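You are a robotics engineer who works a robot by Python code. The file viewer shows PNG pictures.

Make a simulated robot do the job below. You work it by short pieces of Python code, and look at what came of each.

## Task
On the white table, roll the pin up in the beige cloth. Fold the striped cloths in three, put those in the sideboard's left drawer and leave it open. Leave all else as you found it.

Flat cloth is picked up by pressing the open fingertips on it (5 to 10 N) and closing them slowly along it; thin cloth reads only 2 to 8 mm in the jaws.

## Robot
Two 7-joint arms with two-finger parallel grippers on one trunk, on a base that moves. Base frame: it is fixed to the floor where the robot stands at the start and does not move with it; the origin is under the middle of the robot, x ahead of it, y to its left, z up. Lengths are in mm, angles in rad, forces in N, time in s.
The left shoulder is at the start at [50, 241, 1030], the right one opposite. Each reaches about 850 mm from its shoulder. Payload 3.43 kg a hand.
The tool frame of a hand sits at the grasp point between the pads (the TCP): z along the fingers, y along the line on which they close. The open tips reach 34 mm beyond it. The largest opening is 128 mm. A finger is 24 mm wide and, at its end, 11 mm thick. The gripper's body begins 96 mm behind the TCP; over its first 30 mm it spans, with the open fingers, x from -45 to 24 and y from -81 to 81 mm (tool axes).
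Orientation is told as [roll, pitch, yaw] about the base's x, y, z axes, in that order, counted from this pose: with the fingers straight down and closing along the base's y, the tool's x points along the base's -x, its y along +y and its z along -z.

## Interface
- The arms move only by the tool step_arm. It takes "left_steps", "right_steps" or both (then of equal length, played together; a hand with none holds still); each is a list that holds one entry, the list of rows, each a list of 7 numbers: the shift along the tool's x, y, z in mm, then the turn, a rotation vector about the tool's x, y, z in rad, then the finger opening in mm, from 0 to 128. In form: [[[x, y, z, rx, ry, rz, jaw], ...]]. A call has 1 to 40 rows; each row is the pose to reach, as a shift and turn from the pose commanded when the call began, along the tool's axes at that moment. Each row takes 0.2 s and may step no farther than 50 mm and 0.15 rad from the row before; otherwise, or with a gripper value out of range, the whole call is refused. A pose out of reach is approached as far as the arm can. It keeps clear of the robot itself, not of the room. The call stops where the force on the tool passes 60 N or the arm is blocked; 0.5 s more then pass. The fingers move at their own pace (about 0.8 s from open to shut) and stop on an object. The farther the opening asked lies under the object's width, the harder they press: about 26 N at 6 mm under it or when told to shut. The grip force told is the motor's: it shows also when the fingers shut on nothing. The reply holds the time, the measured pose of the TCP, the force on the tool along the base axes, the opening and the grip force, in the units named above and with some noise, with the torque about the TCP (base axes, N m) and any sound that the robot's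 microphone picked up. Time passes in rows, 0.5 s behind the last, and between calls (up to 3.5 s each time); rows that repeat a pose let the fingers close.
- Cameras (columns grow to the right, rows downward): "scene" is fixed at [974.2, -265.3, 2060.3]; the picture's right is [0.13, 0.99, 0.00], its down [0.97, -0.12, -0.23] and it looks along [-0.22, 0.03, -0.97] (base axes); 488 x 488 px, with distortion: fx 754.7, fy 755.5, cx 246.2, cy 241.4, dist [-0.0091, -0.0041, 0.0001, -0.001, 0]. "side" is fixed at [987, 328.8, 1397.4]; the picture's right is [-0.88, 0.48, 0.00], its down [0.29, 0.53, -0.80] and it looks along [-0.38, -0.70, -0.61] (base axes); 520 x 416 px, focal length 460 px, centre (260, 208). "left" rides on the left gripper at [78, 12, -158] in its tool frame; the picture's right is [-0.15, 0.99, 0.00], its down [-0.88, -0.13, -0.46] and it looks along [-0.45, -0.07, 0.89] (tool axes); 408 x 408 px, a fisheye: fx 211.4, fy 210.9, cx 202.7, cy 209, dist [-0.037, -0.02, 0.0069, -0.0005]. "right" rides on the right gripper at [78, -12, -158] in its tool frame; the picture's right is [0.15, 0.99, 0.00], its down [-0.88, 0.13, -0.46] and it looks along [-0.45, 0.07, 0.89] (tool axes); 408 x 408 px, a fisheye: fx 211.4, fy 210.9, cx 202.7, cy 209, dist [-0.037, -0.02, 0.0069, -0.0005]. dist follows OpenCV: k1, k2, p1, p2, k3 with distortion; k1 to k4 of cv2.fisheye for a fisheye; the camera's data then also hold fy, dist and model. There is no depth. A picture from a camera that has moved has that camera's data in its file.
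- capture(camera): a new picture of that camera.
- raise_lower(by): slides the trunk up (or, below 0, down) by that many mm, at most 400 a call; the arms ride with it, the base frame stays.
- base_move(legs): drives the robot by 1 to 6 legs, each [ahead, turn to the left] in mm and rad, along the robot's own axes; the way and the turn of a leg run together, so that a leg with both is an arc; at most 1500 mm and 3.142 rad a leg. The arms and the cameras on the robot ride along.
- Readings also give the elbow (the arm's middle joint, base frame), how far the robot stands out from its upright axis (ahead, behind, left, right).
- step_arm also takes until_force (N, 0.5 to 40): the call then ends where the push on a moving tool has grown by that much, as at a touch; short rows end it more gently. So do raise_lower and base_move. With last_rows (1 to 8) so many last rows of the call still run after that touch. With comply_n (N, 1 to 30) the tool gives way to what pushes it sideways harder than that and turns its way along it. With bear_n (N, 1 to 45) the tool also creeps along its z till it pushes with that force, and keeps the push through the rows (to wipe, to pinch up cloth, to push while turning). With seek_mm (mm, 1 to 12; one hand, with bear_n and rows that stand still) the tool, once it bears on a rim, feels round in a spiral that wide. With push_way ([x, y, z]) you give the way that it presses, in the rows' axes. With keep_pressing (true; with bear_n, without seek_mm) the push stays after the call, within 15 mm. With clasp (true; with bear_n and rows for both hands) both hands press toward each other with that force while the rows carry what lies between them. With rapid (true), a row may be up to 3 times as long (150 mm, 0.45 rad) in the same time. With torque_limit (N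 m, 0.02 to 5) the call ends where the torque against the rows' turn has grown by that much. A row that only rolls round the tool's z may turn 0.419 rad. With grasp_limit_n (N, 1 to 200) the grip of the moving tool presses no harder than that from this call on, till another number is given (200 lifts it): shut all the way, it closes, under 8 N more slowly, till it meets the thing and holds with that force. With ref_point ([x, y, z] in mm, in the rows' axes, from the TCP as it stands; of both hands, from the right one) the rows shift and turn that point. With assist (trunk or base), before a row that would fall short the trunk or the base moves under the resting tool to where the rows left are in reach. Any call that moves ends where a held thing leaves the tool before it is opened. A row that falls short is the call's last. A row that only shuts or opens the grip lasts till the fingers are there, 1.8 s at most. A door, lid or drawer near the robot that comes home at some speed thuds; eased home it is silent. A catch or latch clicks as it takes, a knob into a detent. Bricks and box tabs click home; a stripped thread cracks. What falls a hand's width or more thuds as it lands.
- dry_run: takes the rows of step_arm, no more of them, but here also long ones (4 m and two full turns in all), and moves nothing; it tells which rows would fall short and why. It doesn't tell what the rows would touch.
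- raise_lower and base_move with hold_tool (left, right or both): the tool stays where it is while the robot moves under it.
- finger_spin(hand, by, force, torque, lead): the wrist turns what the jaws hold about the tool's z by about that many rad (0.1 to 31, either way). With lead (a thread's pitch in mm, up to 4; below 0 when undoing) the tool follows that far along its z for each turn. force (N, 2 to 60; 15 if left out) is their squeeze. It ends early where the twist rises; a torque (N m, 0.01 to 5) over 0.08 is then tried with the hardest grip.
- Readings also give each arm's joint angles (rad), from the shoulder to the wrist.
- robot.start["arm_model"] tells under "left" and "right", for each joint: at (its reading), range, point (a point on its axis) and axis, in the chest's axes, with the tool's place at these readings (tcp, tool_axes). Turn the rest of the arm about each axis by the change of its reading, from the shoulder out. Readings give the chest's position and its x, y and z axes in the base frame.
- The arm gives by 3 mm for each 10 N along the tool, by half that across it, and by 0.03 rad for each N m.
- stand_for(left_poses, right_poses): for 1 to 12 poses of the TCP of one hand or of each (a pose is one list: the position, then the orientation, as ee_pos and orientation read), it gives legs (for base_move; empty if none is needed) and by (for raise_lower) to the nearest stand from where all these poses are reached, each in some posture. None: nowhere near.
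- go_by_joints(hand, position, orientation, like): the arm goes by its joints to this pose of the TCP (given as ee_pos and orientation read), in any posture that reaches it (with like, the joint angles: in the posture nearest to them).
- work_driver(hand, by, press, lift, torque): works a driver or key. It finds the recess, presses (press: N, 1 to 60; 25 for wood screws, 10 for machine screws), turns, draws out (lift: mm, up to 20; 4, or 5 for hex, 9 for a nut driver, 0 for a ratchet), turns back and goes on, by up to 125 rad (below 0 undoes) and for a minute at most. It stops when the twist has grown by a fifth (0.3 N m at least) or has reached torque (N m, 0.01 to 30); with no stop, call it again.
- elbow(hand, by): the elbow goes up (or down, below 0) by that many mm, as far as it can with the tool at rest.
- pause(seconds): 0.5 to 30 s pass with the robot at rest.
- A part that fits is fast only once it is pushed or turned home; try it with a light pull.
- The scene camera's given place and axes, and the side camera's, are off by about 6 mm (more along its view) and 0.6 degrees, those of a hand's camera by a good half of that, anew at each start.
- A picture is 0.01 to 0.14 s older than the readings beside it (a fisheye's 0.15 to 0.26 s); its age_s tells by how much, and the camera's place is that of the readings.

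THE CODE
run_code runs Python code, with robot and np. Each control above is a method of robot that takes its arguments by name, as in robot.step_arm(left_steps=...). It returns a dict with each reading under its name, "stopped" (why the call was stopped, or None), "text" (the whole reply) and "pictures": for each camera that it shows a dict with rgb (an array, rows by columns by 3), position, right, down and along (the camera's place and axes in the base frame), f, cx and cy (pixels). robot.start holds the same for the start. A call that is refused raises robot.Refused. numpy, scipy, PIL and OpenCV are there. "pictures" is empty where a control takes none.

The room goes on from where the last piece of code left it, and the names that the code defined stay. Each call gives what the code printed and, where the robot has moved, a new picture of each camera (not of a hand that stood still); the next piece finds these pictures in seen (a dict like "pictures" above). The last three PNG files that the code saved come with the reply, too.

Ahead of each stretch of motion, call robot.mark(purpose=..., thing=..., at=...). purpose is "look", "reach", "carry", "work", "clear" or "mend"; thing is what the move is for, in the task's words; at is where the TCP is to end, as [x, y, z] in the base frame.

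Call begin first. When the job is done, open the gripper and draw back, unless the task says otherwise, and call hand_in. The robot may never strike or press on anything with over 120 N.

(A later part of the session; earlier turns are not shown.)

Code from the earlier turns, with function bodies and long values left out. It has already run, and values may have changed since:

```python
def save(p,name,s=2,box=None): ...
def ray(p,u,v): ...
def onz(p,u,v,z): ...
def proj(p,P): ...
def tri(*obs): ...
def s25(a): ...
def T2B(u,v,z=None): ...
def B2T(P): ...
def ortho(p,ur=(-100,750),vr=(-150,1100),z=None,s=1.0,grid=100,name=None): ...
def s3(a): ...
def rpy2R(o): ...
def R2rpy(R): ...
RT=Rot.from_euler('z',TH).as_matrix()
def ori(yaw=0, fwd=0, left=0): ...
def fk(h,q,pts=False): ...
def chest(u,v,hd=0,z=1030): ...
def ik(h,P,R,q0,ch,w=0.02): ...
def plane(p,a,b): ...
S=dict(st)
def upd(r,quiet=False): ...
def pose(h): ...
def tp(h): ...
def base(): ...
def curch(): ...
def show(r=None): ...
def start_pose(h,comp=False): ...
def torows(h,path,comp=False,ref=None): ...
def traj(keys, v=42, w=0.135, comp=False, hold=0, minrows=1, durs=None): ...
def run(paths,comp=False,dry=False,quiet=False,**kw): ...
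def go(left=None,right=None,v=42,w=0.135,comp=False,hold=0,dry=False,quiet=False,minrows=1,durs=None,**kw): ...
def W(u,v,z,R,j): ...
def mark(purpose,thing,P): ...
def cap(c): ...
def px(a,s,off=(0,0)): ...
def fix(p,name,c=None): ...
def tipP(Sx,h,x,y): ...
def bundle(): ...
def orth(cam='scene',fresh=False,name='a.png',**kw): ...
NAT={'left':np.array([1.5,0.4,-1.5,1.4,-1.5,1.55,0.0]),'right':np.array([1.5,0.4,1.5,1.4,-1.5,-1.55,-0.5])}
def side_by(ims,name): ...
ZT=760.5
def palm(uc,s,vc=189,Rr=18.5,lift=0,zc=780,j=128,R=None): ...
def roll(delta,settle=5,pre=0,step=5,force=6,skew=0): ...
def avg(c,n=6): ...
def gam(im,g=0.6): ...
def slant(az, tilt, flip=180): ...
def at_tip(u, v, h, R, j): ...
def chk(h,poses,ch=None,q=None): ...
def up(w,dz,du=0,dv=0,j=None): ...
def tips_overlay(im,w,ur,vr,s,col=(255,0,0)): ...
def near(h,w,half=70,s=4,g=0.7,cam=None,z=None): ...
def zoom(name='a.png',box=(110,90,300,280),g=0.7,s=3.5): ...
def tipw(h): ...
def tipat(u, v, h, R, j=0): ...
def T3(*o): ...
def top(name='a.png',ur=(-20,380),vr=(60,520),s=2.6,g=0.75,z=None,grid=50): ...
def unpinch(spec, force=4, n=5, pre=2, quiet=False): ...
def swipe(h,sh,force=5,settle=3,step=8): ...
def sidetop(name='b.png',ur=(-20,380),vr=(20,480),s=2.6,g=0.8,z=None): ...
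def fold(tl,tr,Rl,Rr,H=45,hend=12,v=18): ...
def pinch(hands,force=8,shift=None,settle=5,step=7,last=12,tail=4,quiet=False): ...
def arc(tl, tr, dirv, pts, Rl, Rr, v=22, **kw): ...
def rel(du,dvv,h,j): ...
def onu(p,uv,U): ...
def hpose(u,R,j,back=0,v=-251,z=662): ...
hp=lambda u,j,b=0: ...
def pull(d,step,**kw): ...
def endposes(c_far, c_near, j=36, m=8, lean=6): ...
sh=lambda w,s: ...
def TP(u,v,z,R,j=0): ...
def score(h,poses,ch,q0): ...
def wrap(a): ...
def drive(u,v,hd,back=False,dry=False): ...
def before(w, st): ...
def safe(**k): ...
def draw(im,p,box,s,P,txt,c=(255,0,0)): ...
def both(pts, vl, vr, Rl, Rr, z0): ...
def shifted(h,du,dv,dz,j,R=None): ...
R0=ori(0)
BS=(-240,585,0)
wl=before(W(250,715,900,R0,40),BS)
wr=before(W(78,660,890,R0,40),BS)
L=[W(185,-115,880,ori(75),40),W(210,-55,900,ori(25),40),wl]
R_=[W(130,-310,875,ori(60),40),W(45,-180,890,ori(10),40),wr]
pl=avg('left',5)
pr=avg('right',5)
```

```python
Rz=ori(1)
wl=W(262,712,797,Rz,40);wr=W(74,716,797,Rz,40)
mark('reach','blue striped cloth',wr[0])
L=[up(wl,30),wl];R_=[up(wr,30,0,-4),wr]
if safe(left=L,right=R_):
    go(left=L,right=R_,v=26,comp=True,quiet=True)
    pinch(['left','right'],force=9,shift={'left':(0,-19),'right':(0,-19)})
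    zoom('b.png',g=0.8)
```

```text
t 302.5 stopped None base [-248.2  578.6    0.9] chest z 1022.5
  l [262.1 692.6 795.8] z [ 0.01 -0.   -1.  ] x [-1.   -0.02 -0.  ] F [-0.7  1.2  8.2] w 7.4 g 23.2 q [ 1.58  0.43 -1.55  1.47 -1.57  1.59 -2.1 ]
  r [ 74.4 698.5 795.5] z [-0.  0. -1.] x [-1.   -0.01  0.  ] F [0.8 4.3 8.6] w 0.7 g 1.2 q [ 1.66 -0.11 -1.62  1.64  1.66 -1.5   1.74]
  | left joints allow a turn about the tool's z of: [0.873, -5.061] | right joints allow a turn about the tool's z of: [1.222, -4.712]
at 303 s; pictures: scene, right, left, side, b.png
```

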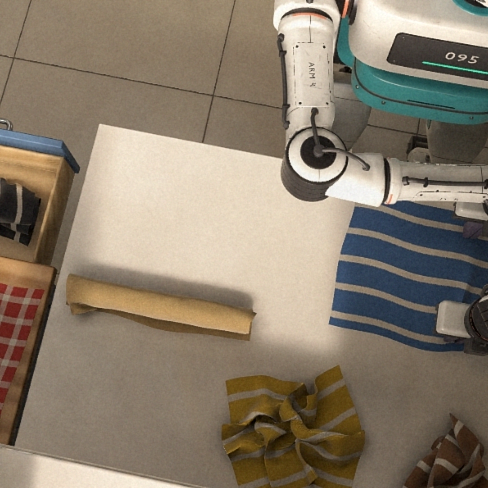

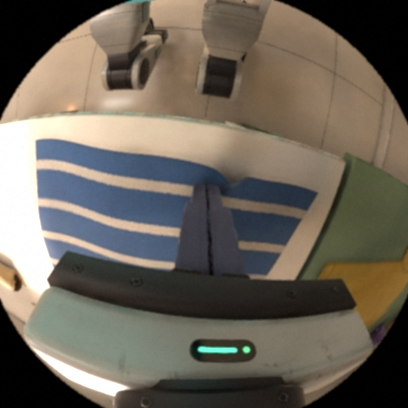

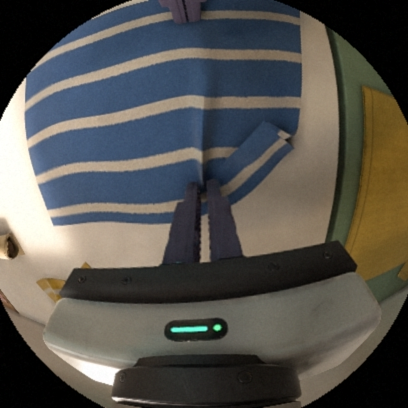

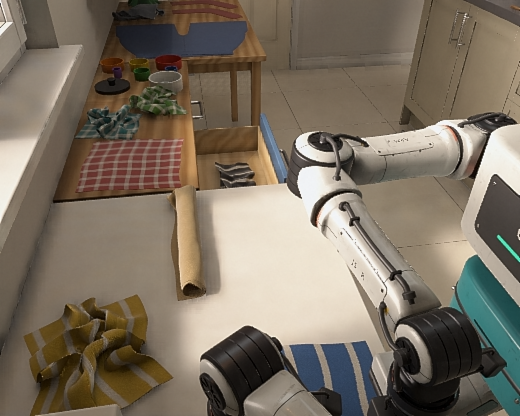

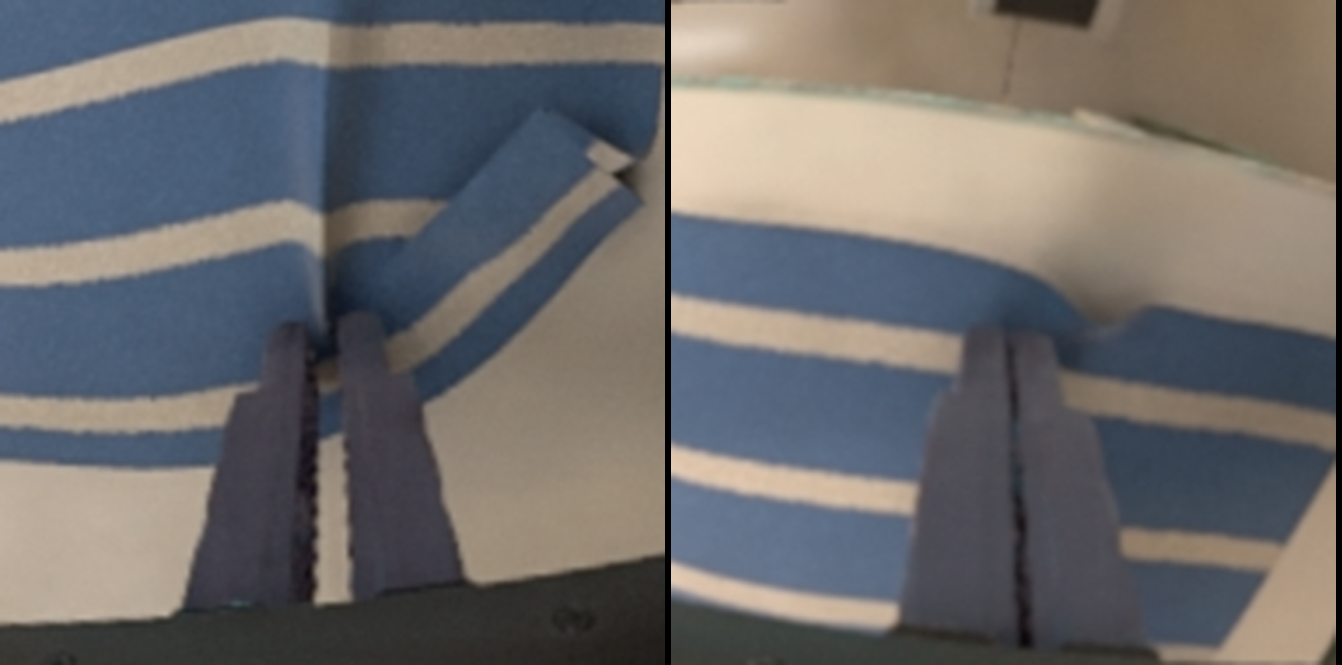

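```python
pl=avg('left',5); pl['rgb']=gam(pl['rgb'],0.7);pr=avg('right',5); pr['rgb']=gam(pr['rgb'],0.7)
side_by([ortho(pl,ur=(0,330),vr=(560,860),s=2.4,grid=20),ortho(pr,ur=(0,330),vr=(560,860),s=2.4,grid=20)],'a.png')
save(pl,'b.png',3,(100,0,340,260))
print(S['text'])
```

```text
clock: 302.5
left_ee_pos: [885.2, 103.1, 795.8]
left_orientation: [-0.002, -0.005, -0.314]
left_force: [-0.3, 1.4, 8.2]
left_mean force: [-0.57, 3.54, 8.82]
left_ft_torque: [-0.26, 0.04, -0.14]
left_width: 7.4
left_grasp_force: 23.2
left_joint angles: [1.578, 0.431, -1.553, 1.466, -1.569, 1.588, -2.101]
left_elbow: [801.0, 392.0, 1025.0]
right_ee_pos: [709.7, 169.8, 795.5]
right_orientation: [0.005, 0.0, -0.319]
right_force: [2.2, 3.8, 8.6]
right_mean force: [1.88, 3.63, 8.59]
right_ft_torque: [-0.19, 0.11, 0.05]
right_width: 0.7
right_grasp_force: 1.2
right_joint angles: [1.658, -0.11, -1.62, 1.635, 1.655, -1.503, 1.74]
right_elbow: [645.0, -125.0, 1048.0]
left joints allow a turn about the tool's z of: [0.873, -5.061]
right joints allow a turn about the tool's z of: [1.222, -4.712]
trunk travel left (down, up): [-194.0, 207.0]
robot x, y, heading: [365.6, 161.4, -0.316]
stands out: [560.0, 280.0, 410.0, 300.0]
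chest position: [366.7, 164.7, 1022.5]
chest axes: [[0.9492, -0.3146, 0.0011], [0.3146, 0.9492, 0.0001], [-0.0011, 0.0002, 1.0]]
at 303 s; pictures: a.png, b.png
```

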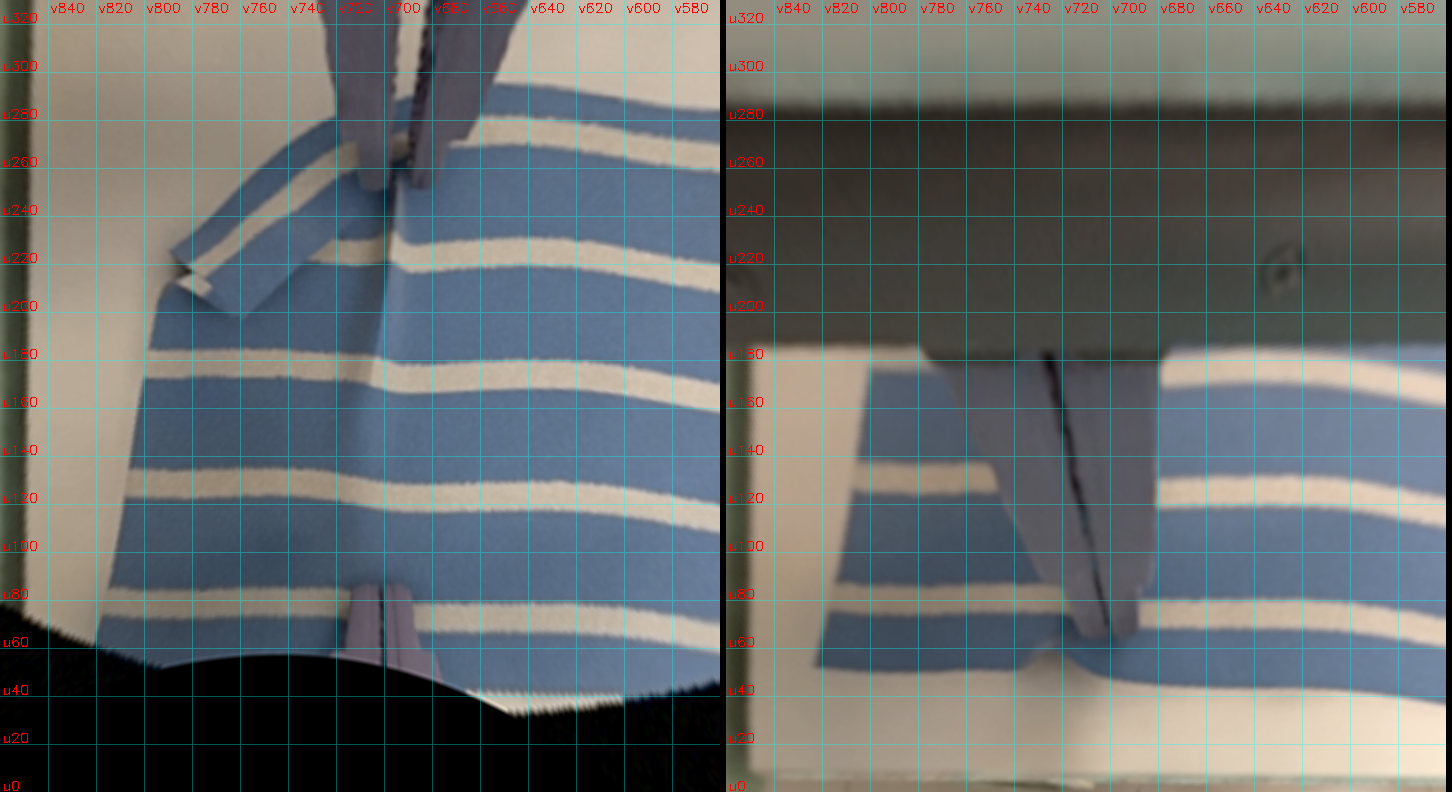

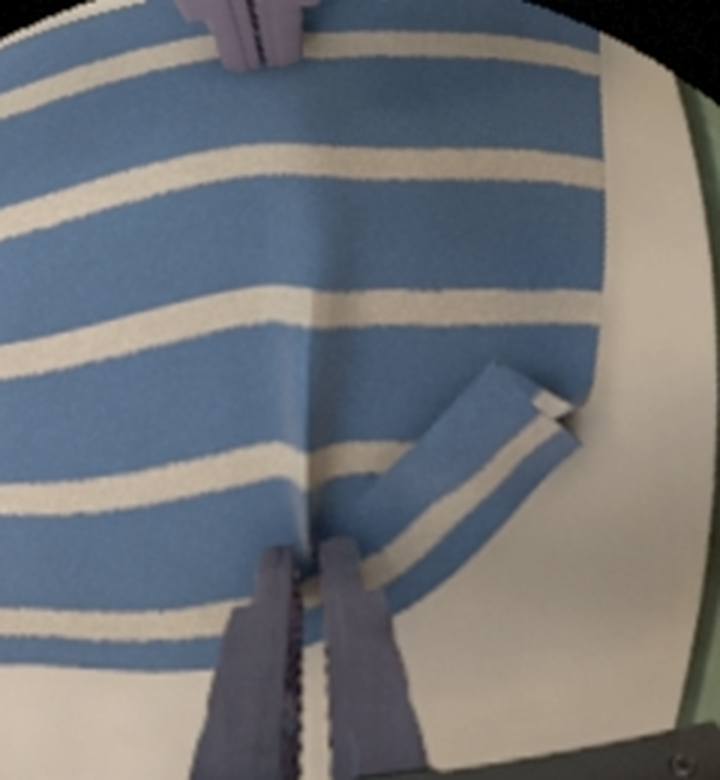

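```python
mark('mend','blue striped cloth',T2B(76,712,800))
go(right=[W(74,699,812,Rz,0),W(76,711,812,Rz,50),W(76,712,802,Rz,50)],v=20,durs=[1,3,1.5],quiet=True)
unpinch({'left':(50,(0,20))},force=5,n=6,pre=1)
pl=avg('left',5); pl['rgb']=gam(pl['rgb'],0.7);pr=avg('right',5); pr['rgb']=gam(pr['rgb'],0.7)
side_by([ortho(pl,ur=(0,330),vr=(460,860),s=1.8,grid=20),ortho(pr,ur=(0,330),vr=(460,860),s=1.8,grid=20)],'a.png')
```

```text
t 306.2 stopped None base [-248.2  578.6    0.9] chest z 1022.5
  l [262.2 711.6 795.7] z [ 0.  0. -1.] x [-1.   -0.02 -0.  ] F [-1.1 -2.   6.1] w 49.6 g 0.0 q [ 1.58  0.48 -1.55  1.49 -1.57  1.59 -2.13]
  r [ 75.2 710.  797.8] z [ 0.  0. -1.] x [-1.   -0.02 -0.  ] F [ 0.5  0.1 -0.3] w 49.6 g 0.1 q [ 1.66 -0.15 -1.61  1.58  1.66 -1.52  1.72]
  | left joints allow a turn about the tool's z of: [0.873, -5.061]
at 306 s; pictures: scene, right, left, side, a.png
```

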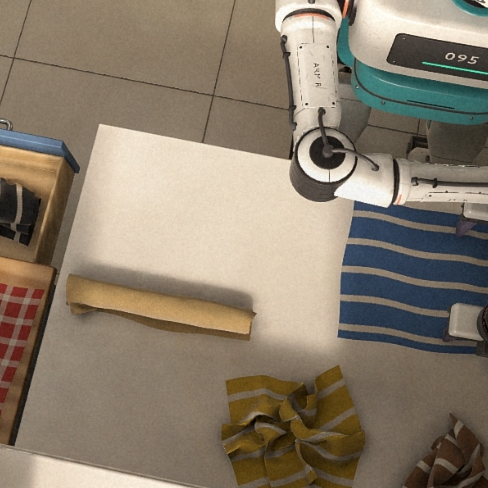

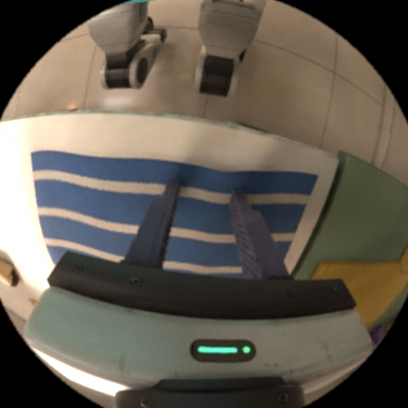

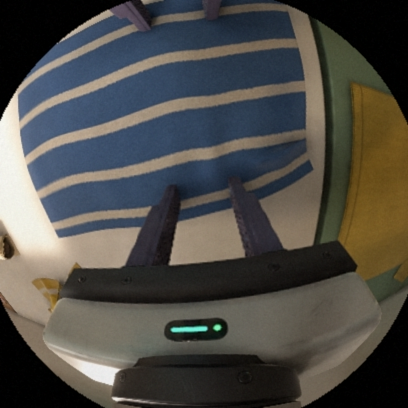

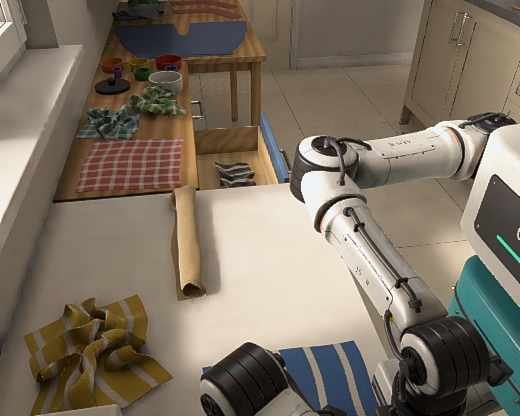

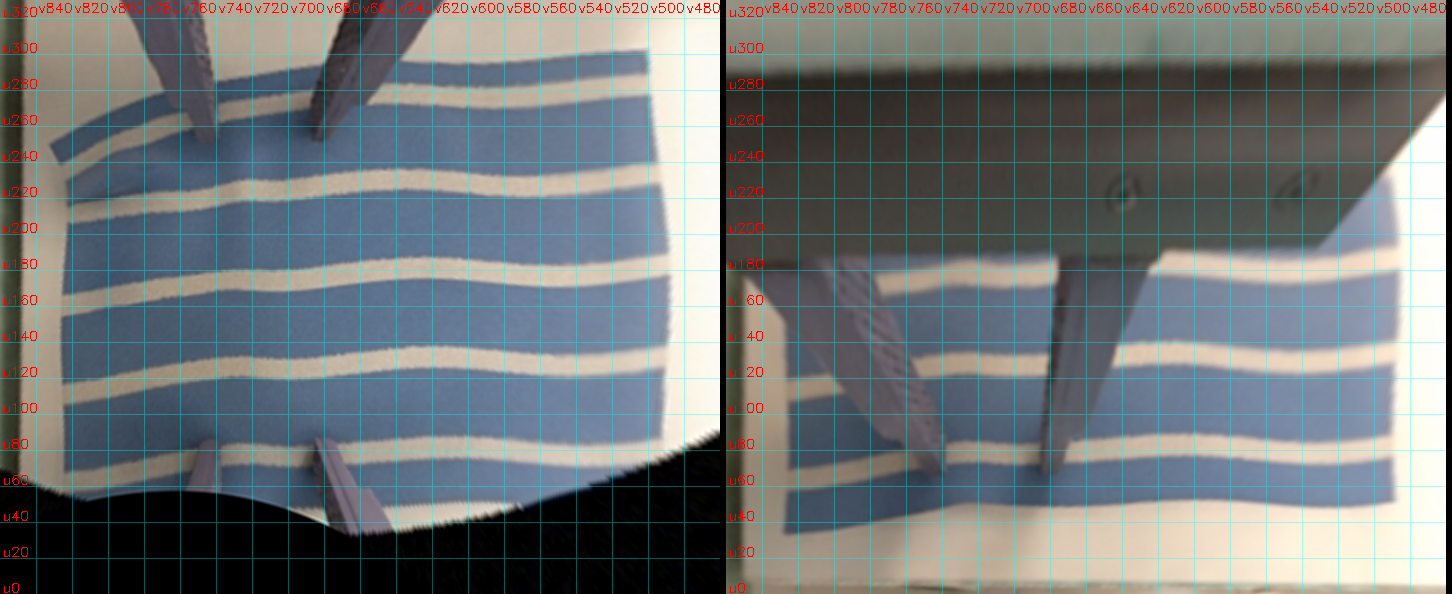

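```python
Rz=ori(2.5)
mark('reach','blue striped cloth',T2B(78,716,796))
go(left=[W(261,716,803,Rz,50),W(258,722,799,Rz,50)],right=[W(77,714,801,Rz,50),W(79,716,799,Rz,50)],v=14,comp=True,quiet=True)
pinch(['left','right'],force=10,step=6,settle=5)
zoom('b.png',g=0.8)
```

```text
t 318.6 stopped None base [-248.2  578.6    0.9] chest z 1022.5
  l [258.1 722.2 795.7] z [ 0. -0. -1.] x [-1.   -0.04 -0.  ] F [0.6 0.7 9.3] w 2.2 g 25.3 q [ 1.57  0.52 -1.55  1.52 -1.57  1.59 -2.11]
  r [ 78.8 717.8 795.4] z [-0. -0. -1.] x [-1.   -0.05  0.  ] F [ 0.1 -0.5 11.1] w 2.6 g 6.3 q [ 1.64 -0.18 -1.61  1.54  1.65 -1.52  1.67]
  | left joints allow a turn about the tool's z of: [0.873, -5.061] | right joints allow a turn about the tool's z of: [1.396, -4.538]
at 319 s; pictures: scene, right, left, side, b.png
```

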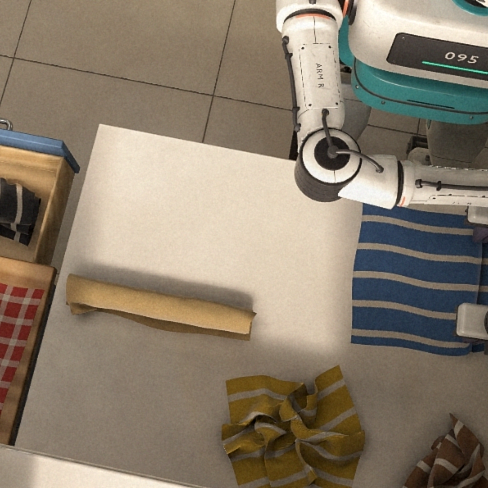

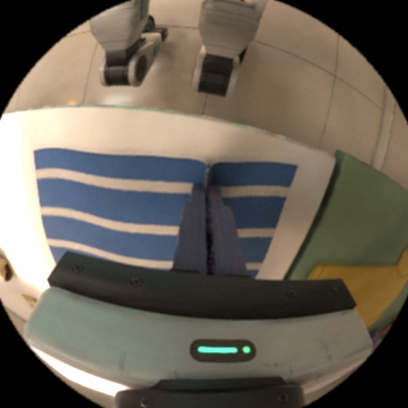

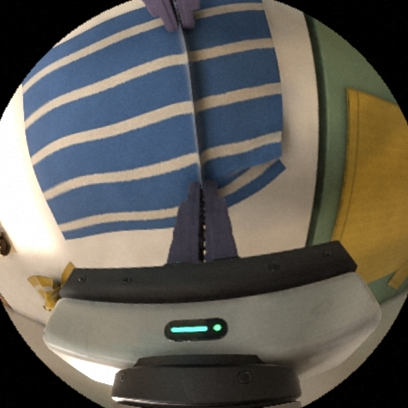

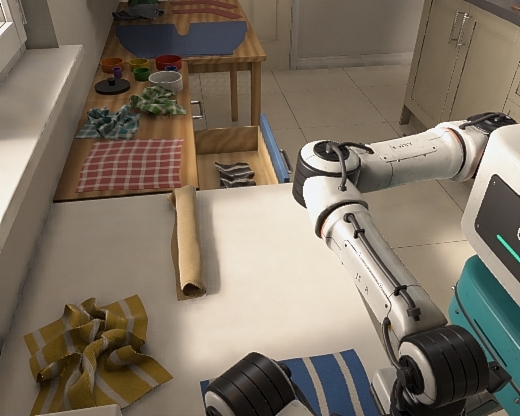

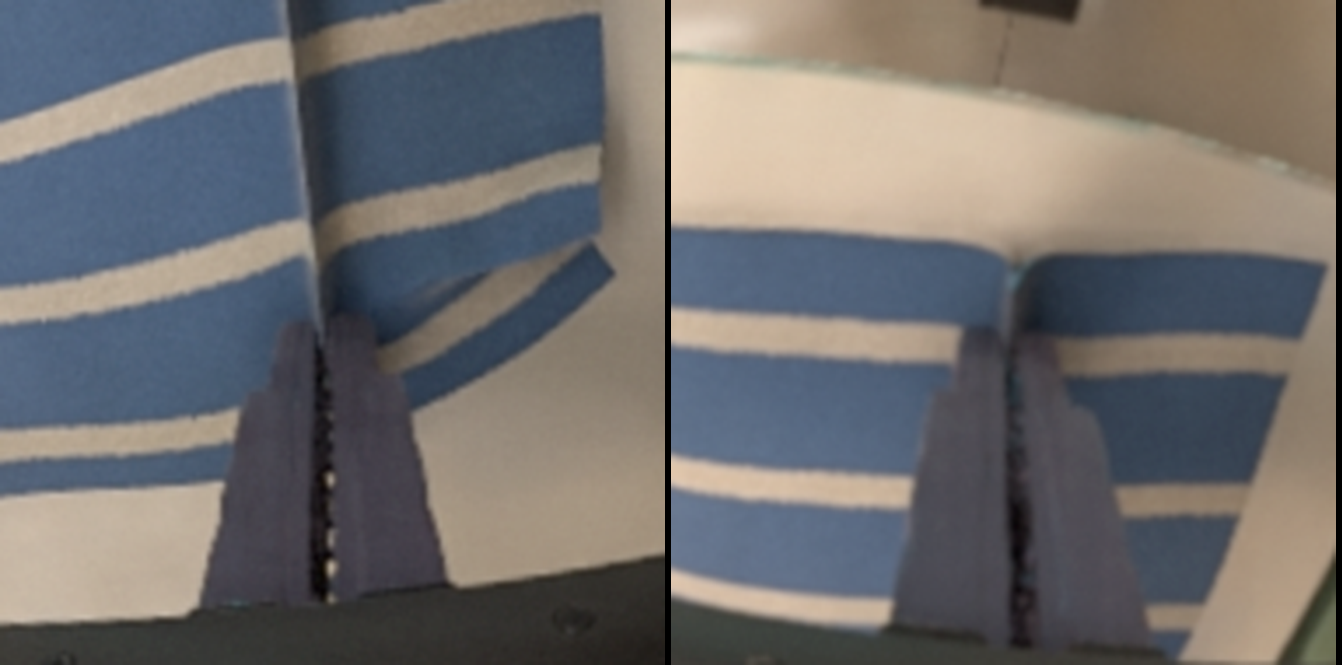

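```python
pl=avg('left',5); pl['rgb']=gam(pl['rgb'],0.7)
side_by([ortho(pl,ur=(0,330),vr=(460,860),s=1.8,grid=20),top('b.png',ur=(0,330),vr=(460,760),s=1.8,grid=20)],'a.png')
```

```text
at 319 s; pictures: b.png, a.png
```

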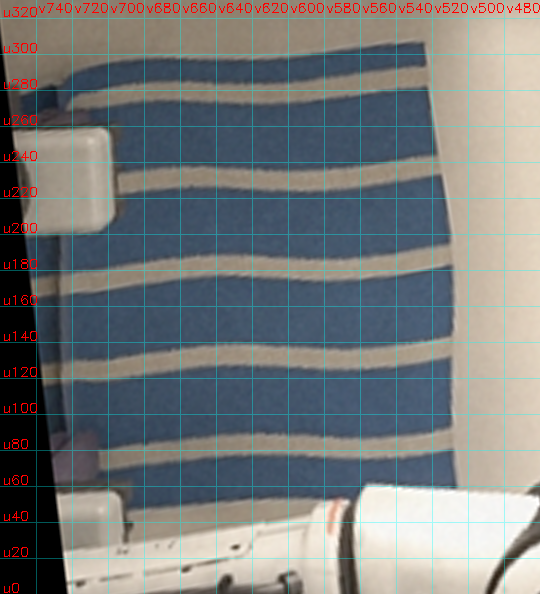

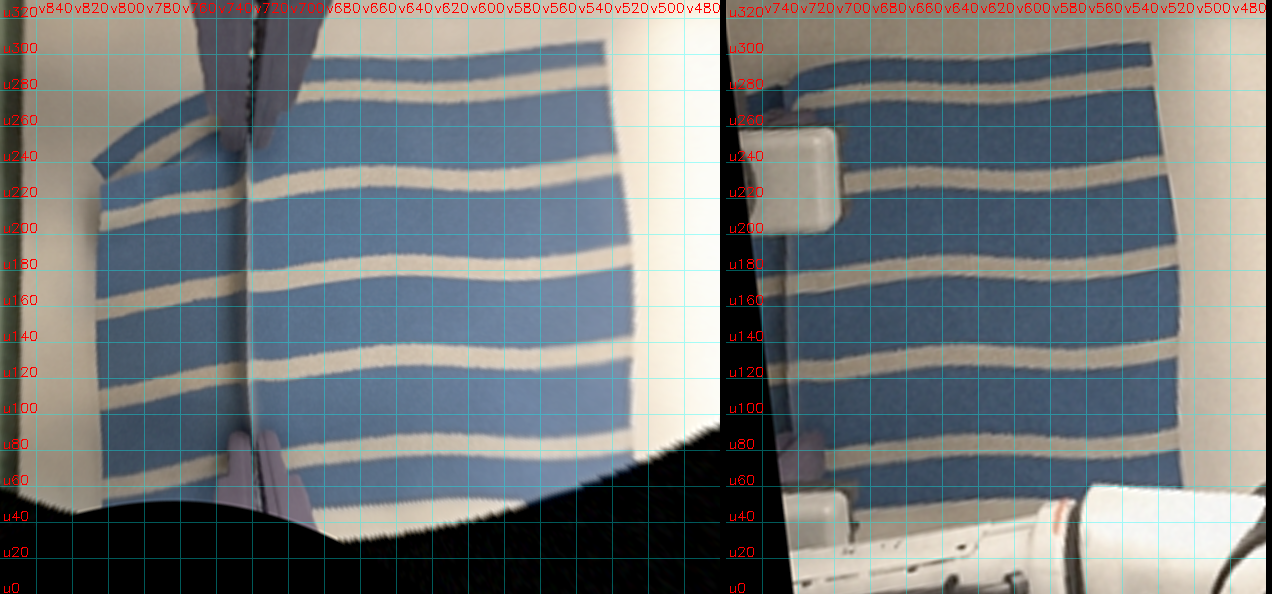

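```python
tl=(268,527);tr=(88,518);dv=np.array([9.5,-197.]);dv/=np.linalg.norm(dv)
pts=[(183,32),(152,70),(116,89),(81,92),(50,79),(33,63),(18,43),(6,22),(0,10)]
mark('work','blue striped cloth',tipat(*tr,10,Rz)[0])
f=lambda t:[tipat(t[0]-dv[0]*x,t[1]-dv[1]*x,h,Rz) for x,h in pts]
if safe(left=f(tl),right=f(tr),v=22):
    arc(tl,tr,dv,pts,Rz,Rz)
    pl=avg('left',5); pl['rgb']=gam(pl['rgb'],0.7);pr=avg('right',5); pr['rgb']=gam(pr['rgb'],0.7)
    side_by([ortho(pl,ur=(0,330),vr=(460,700),s=2.4,grid=20,z=ZT+4),ortho(pr,ur=(0,330),vr=(460,700),s=2.4,grid=20,z=ZT+4)],'a.png')
```

```text
t 321.9 stopped None base [-248.2  578.6    0.9] chest z 1022.2
  l [267.6 527.1 799.5] z [-0.01 -0.   -1.  ] x [-1.   -0.04  0.01] F [0.3 1.  3.6] w 2.6 g 26.0 q [ 1.59 -0.09 -1.56  0.99 -1.56  1.6  -2.03]
  r [ 88.  517.2 800.3] z [ 0.   -0.01 -1.  ] x [-1.   -0.05 -0.  ] F [0.4 1.1 1.5] w 2.6 g 6.3 q [ 1.61  0.48 -1.56  2.12  1.62 -1.58  1.6 ]
  | left joints allow a turn about the tool's z of: [0.873, -5.061] | right joints allow a turn about the tool's z of: [1.396, -4.538]
at 322 s; pictures: scene, right, left, side, a.png
```

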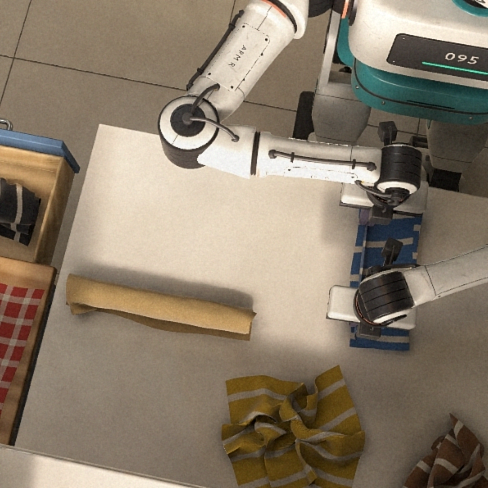

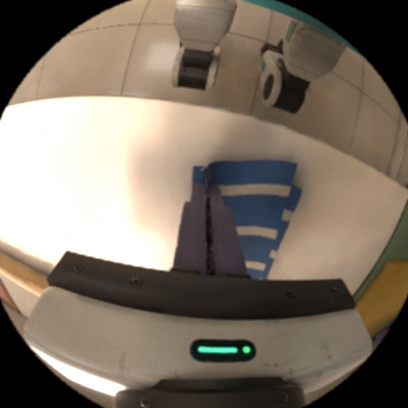

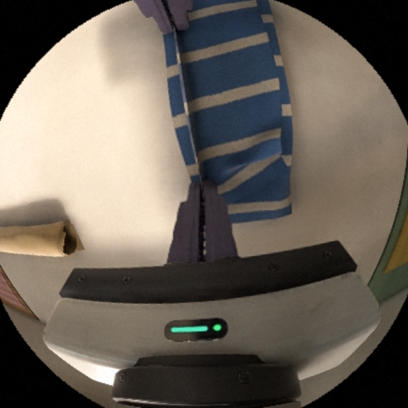

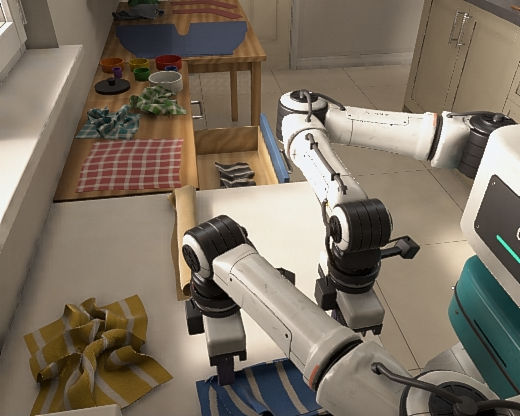

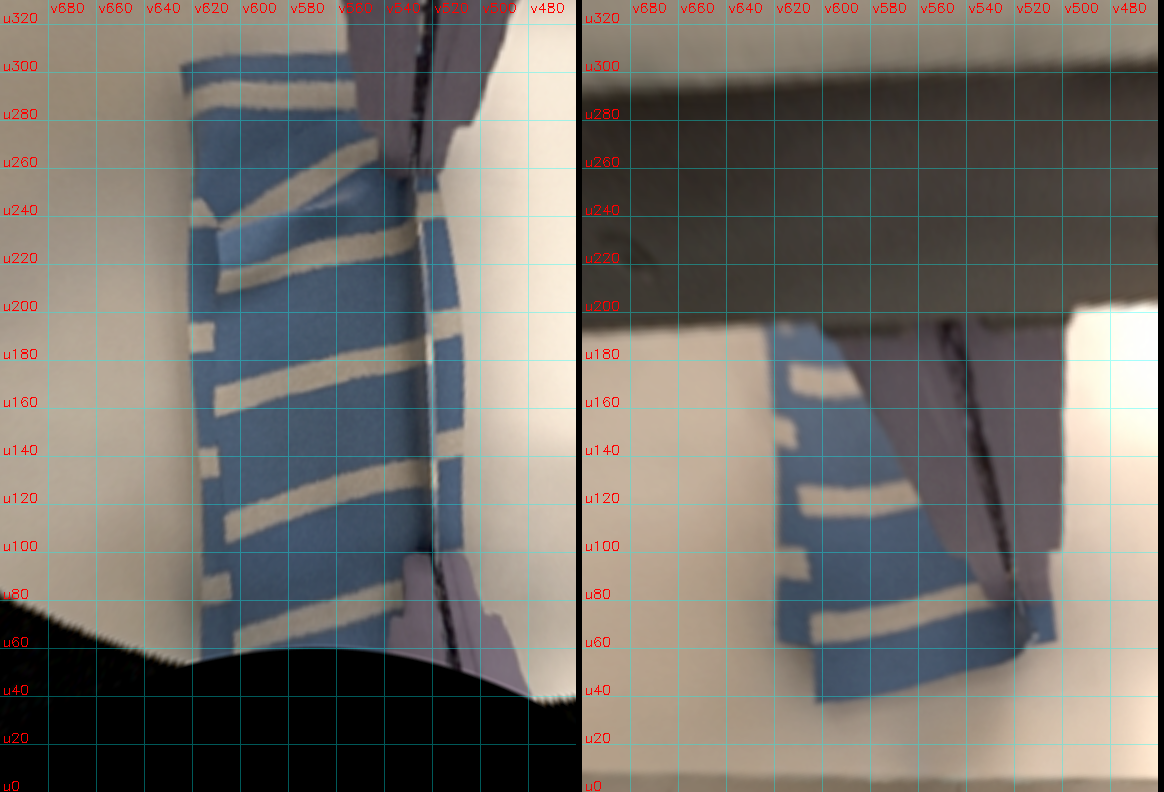

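```python
mark('clear','blue striped cloth',T2B(90,575,825))
L=[shifted('left',0,-6,0,20),shifted('left',0,-15,3,36),shifted('left',0,-10,36,46),W(255,560,835,ori(2.5),48)]
R_=[shifted('right',0,-6,0,20),shifted('right',0,-15,3,36),shifted('right',0,-10,36,46),W(90,565,833,ori(2.5),48)]
go(left=L,right=R_,v=26,durs=[2,2,2,0])
pl=avg('left',5); pl['rgb']=gam(pl['rgb'],0.7);pr=avg('right',5); pr['rgb']=gam(pr['rgb'],0.7)
side_by([ortho(pl,ur=(20,330),vr=(480,660),s=3,grid=20,z=ZT+6),ortho(pr,ur=(20,330),vr=(480,660),s=3,grid=20,z=ZT+6)],'a.png')
save(pl,'b.png',4,(130,60,320,260))
```

```text
t 324.5 stopped None base [-248.2  578.6    0.9] chest z 1022.2
  l [254.9 560.5 833.6] z [-0. -0. -1.] x [-1.   -0.05  0.  ] F [ 0.6 -0.8 -0.8] w 46.2 g 0.0 q [ 1.64  0.05 -1.52  1.18 -1.52  1.65 -1.96]
  r [ 90.7 564.6 833.1] z [-0.  0. -1.] x [-1.   -0.05  0.  ] F [-0.8 -0.2 -1.2] w 48.8 g 0.0 q [ 1.68  0.33 -1.52  2.    1.7  -1.6   1.64]
  | left joints allow a turn about the tool's z of: [1.047, -4.887] | right joints allow a turn about the tool's z of: [1.396, -4.538]
at 325 s; pictures: scene, right, left, side, a.png, b.png
```

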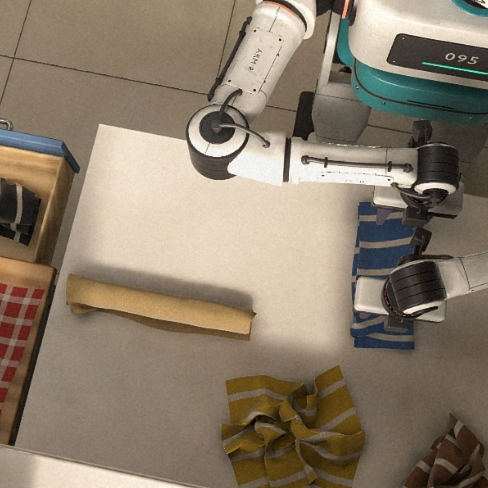

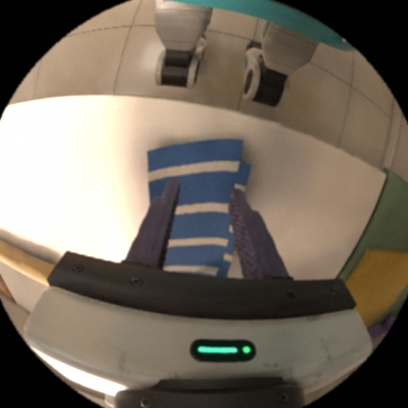

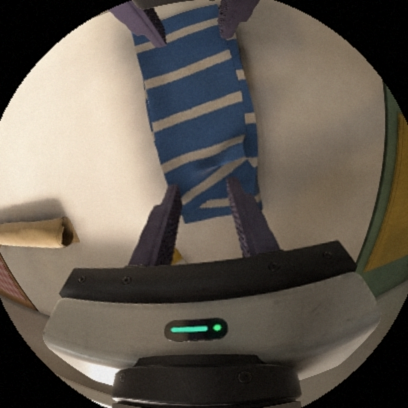

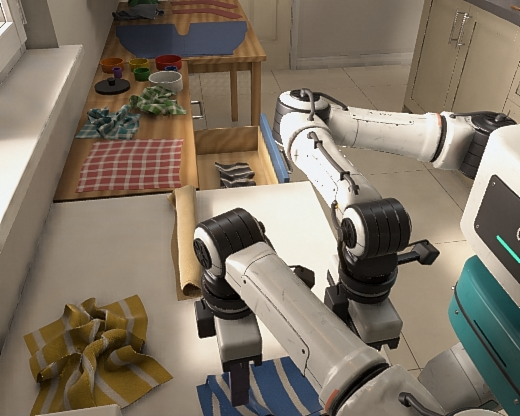

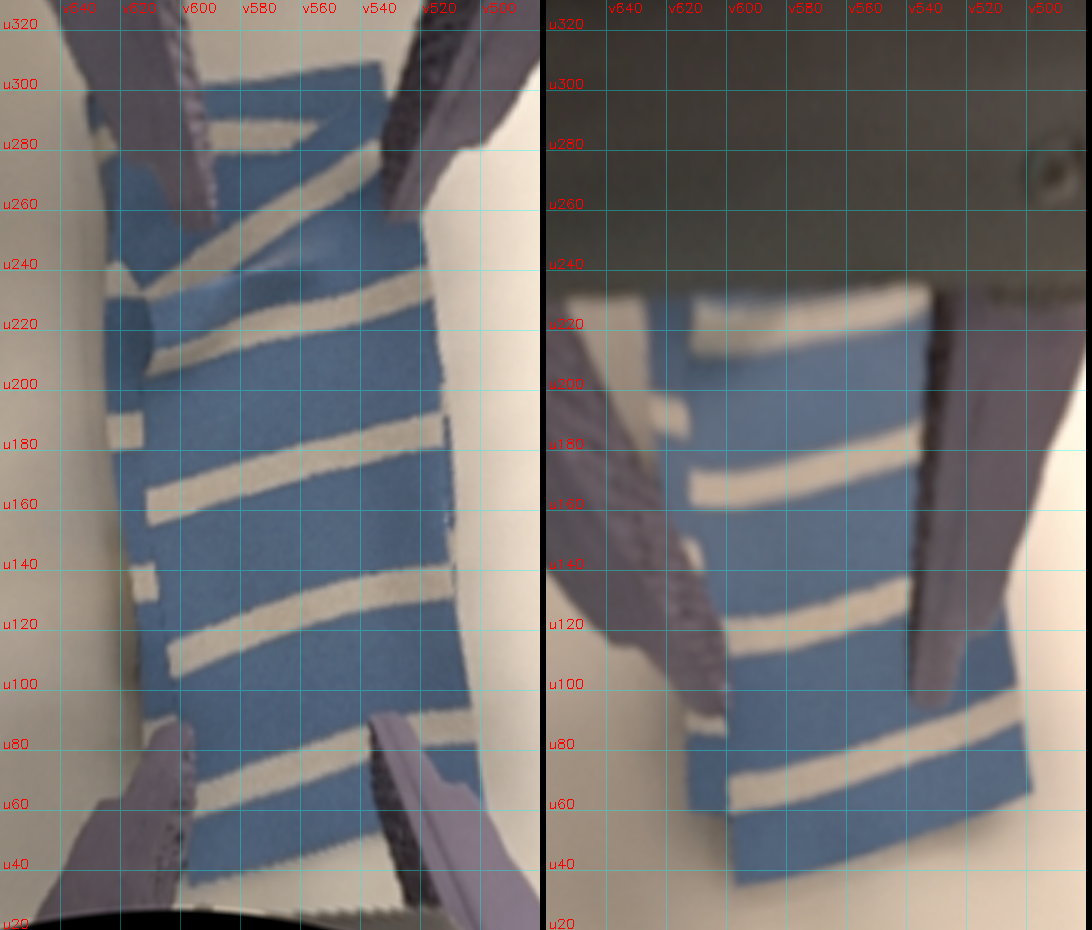

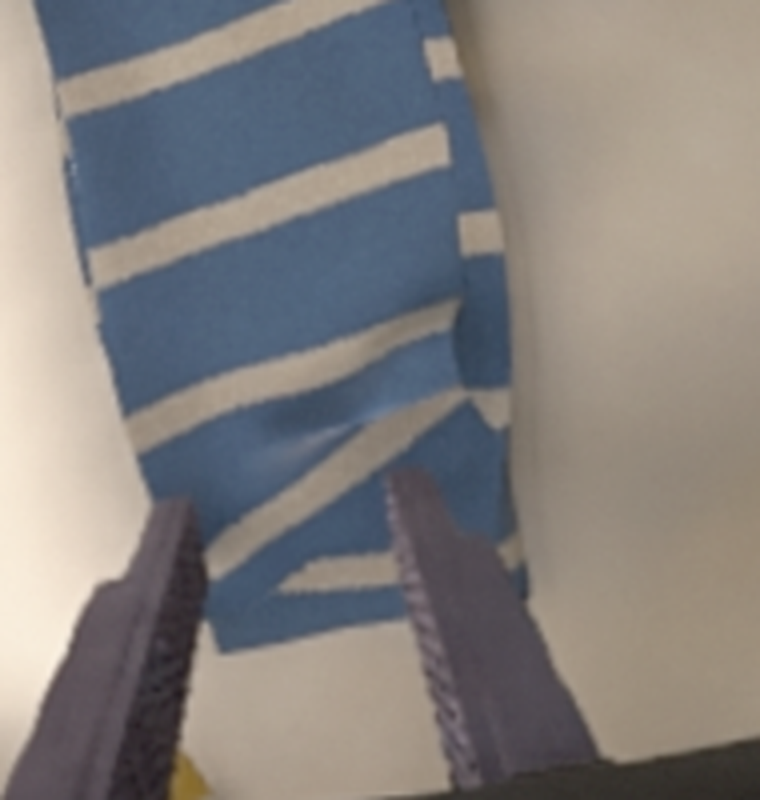

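```python
Rg=ori(4)
wr=W(88,573,801,Rg,48); Rt=ori(4,0,-6); wl=tipat(245,572,10,Rt,48)
mark('work','blue striped cloth',tipat(275,575,7,Rt)[0])
go(left=[up(wl,14,3,-3),wl],right=[up(wr,14,0,-2),wr],v=16,comp=True,quiet=True)
P,R=pose('left');d=R.T@(RT@np.array([31,3,0.]))
rl=[[0,0,0,0,0,0,48.]]*4+[[*map(float,d*f),0,0,0,48.] for f in (0.15,0.35,0.55,0.75,0.9,1,1)]
rr=[[0,0,0,0,0,0,48.]]*len(rl)
upd(robot.step_arm(left_steps=[rl],right_steps=[rr],bear_n=5))
pl=avg('left',5); pl['rgb']=gam(pl['rgb'],0.7);pr=avg('right',5); pr['rgb']=gam(pr['rgb'],0.7)
side_by([ortho(pl,ur=(20,330),vr=(480,660),s=3,grid=20,z=ZT+5),ortho(pr,ur=(20,330),vr=(480,660),s=3,grid=20,z=ZT+5)],'a.png')
```

```text
t 328.6 stopped None base [-248.2  578.6    0.9] chest z 1022.2
  l [275.5 576.9 800.2] z [-0.  -0.1 -1. ] x [-1.   -0.07  0.01] F [-4.8 -2.5  5.4] w 48.1 g 0.1 q [ 1.56  0.14 -1.51  1.2  -1.55  1.53 -2.02]
  r [ 88.3 573.8 797.6] z [ 0.  0. -1.] x [-1.   -0.07 -0.  ] F [ 1.9 -0.4  4.9] w 47.0 g 0.0 q [ 1.62  0.3  -1.58  1.99  1.61 -1.56  1.64]
  | left joints allow a turn about the tool's z of: [0.873, -5.061] | right joints allow a turn about the tool's z of: [1.396, -4.538]
at 329 s; pictures: scene, right, left, side, a.png
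```

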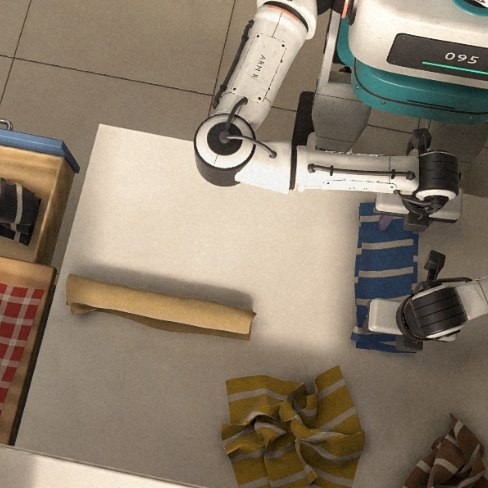

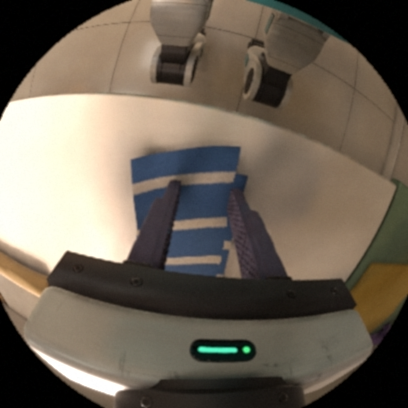

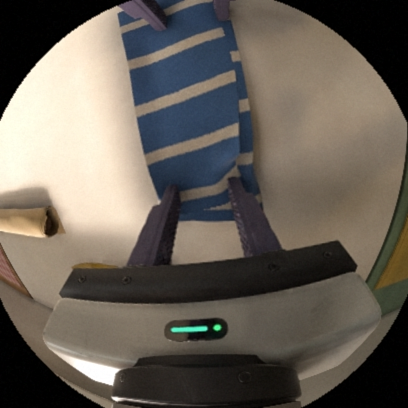

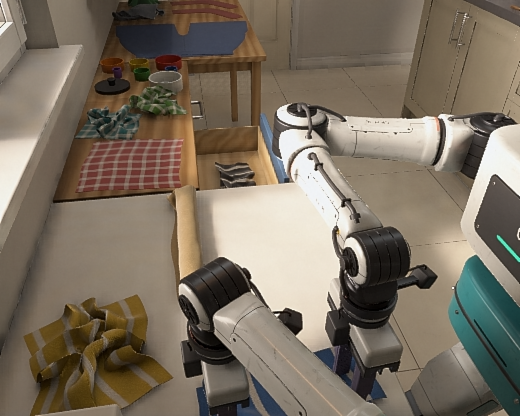

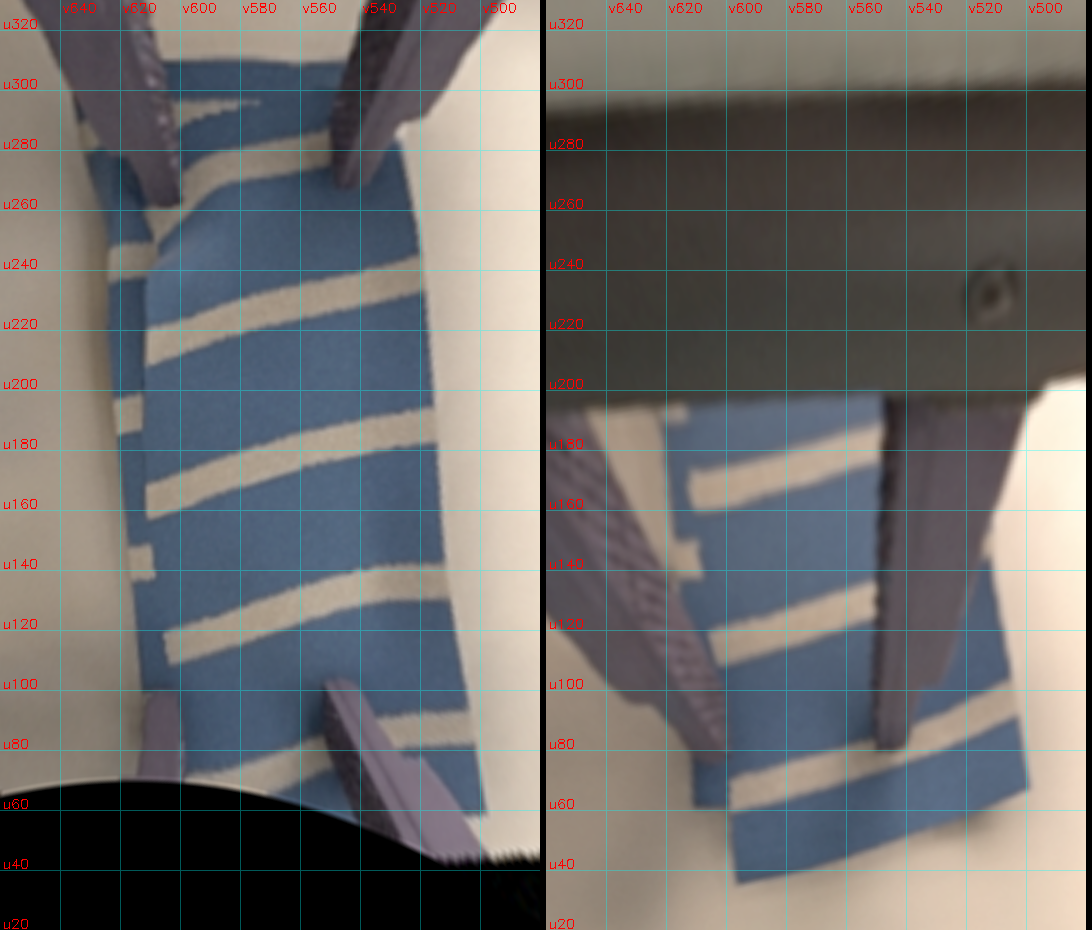

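```python
mark('reach','blue striped cloth',T2B(268,583,798))
go(left=[W(274,580,809,ori(4,0,-3),48),W(268,583,802,Rg,48)],v=12,comp=True,quiet=True)
r=pinch(['left','right'],force=13,step=9,settle=4)
zoom('b.png',g=0.8)
```

```text
t 338.9 stopped None base [-248.2  578.6    0.9] chest z 1022.2
  l [267.7 583.2 798.1] z [ 0.01 -0.01 -1.  ] x [-1.   -0.07 -0.01] F [-1.1 -0.2 12.8] w 4.8 g 24.1 q [ 1.58  0.11 -1.55  1.21 -1.57  1.58 -1.99]
  r [ 88.6 572.8 797.2] z [ 0.01  0.   -1.  ] x [-1.   -0.06 -0.01] F [ 2.5 -2.  12.8] w 3.3 g 6.6 q [ 1.61  0.3  -1.58  1.99  1.61 -1.56  1.64]
  | left joints allow a turn about the tool's z of: [0.873, -4.887] | right joints allow a turn about the tool's z of: [1.396, -4.538]
at 339 s; pictures: scene, right, left, side, b.png
```

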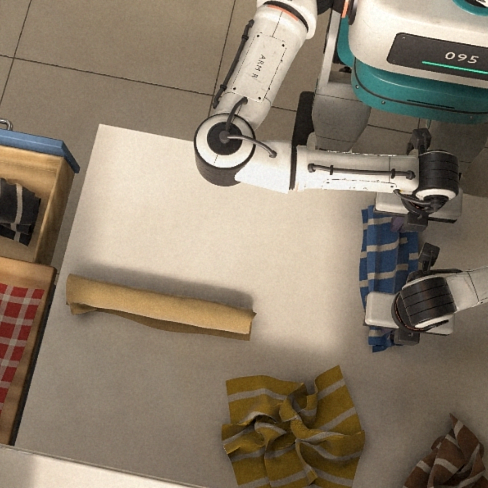

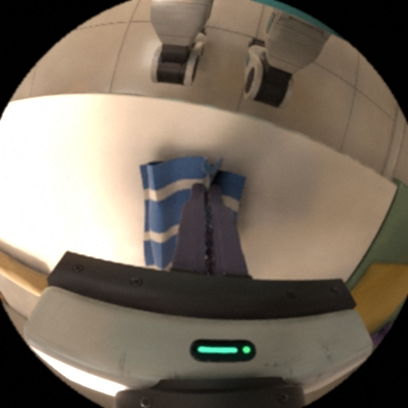

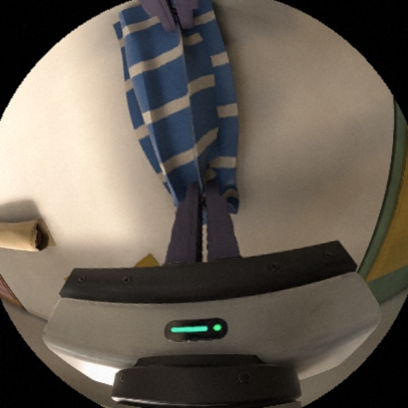

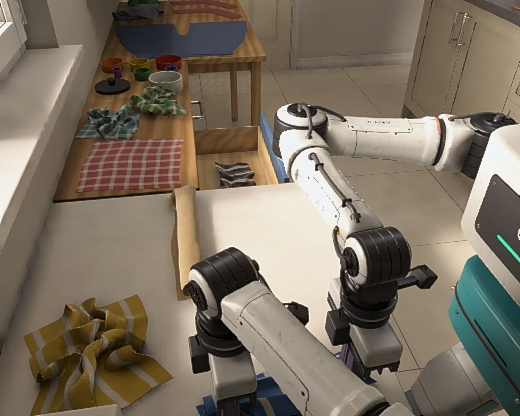

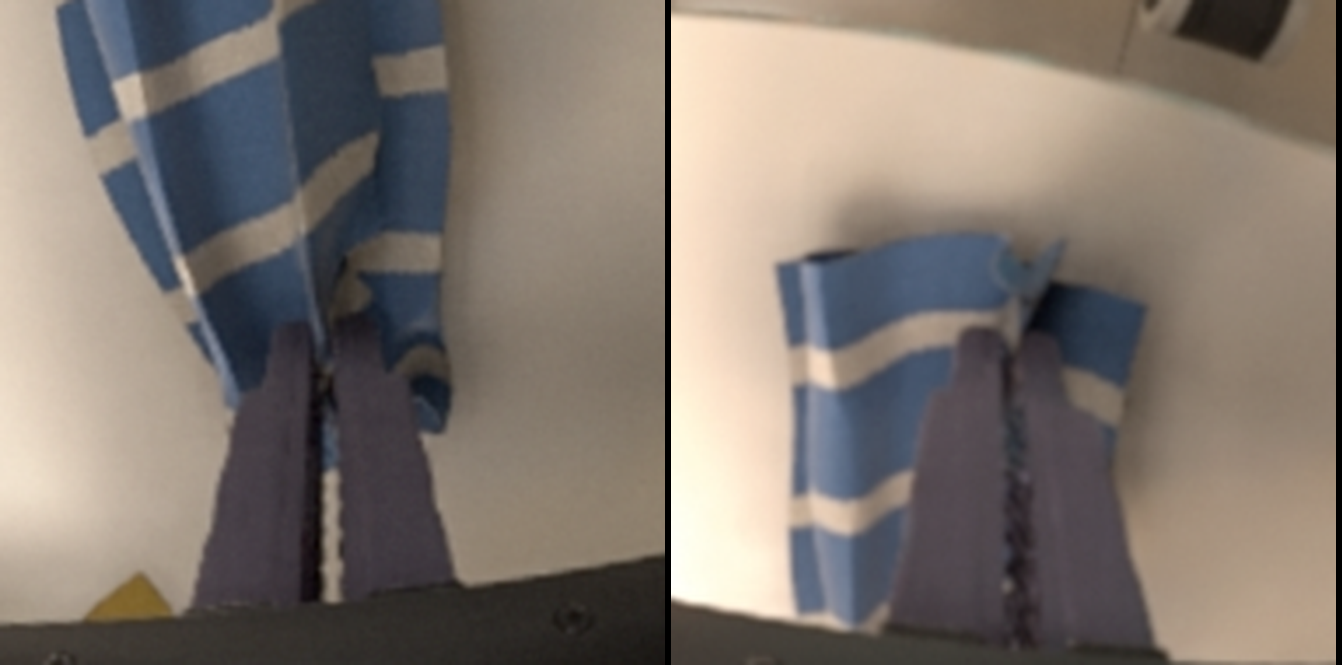

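```python
pl=avg('left',5); pl['rgb']=gam(pl['rgb'],0.7);pr=avg('right',5); pr['rgb']=gam(pr['rgb'],0.7)
pc=avg('scene',5); pc['rgb']=gam(pc['rgb'],0.7)
side_by([ortho(q,ur=(20,330),vr=(490,650),s=3,grid=20,z=ZT+5) for q in (pl,pr,pc)],'a.png')
save(pr,'b.png',8,(130,140,260,240))
```

```text
at 339 s; pictures: a.png, b.png
```

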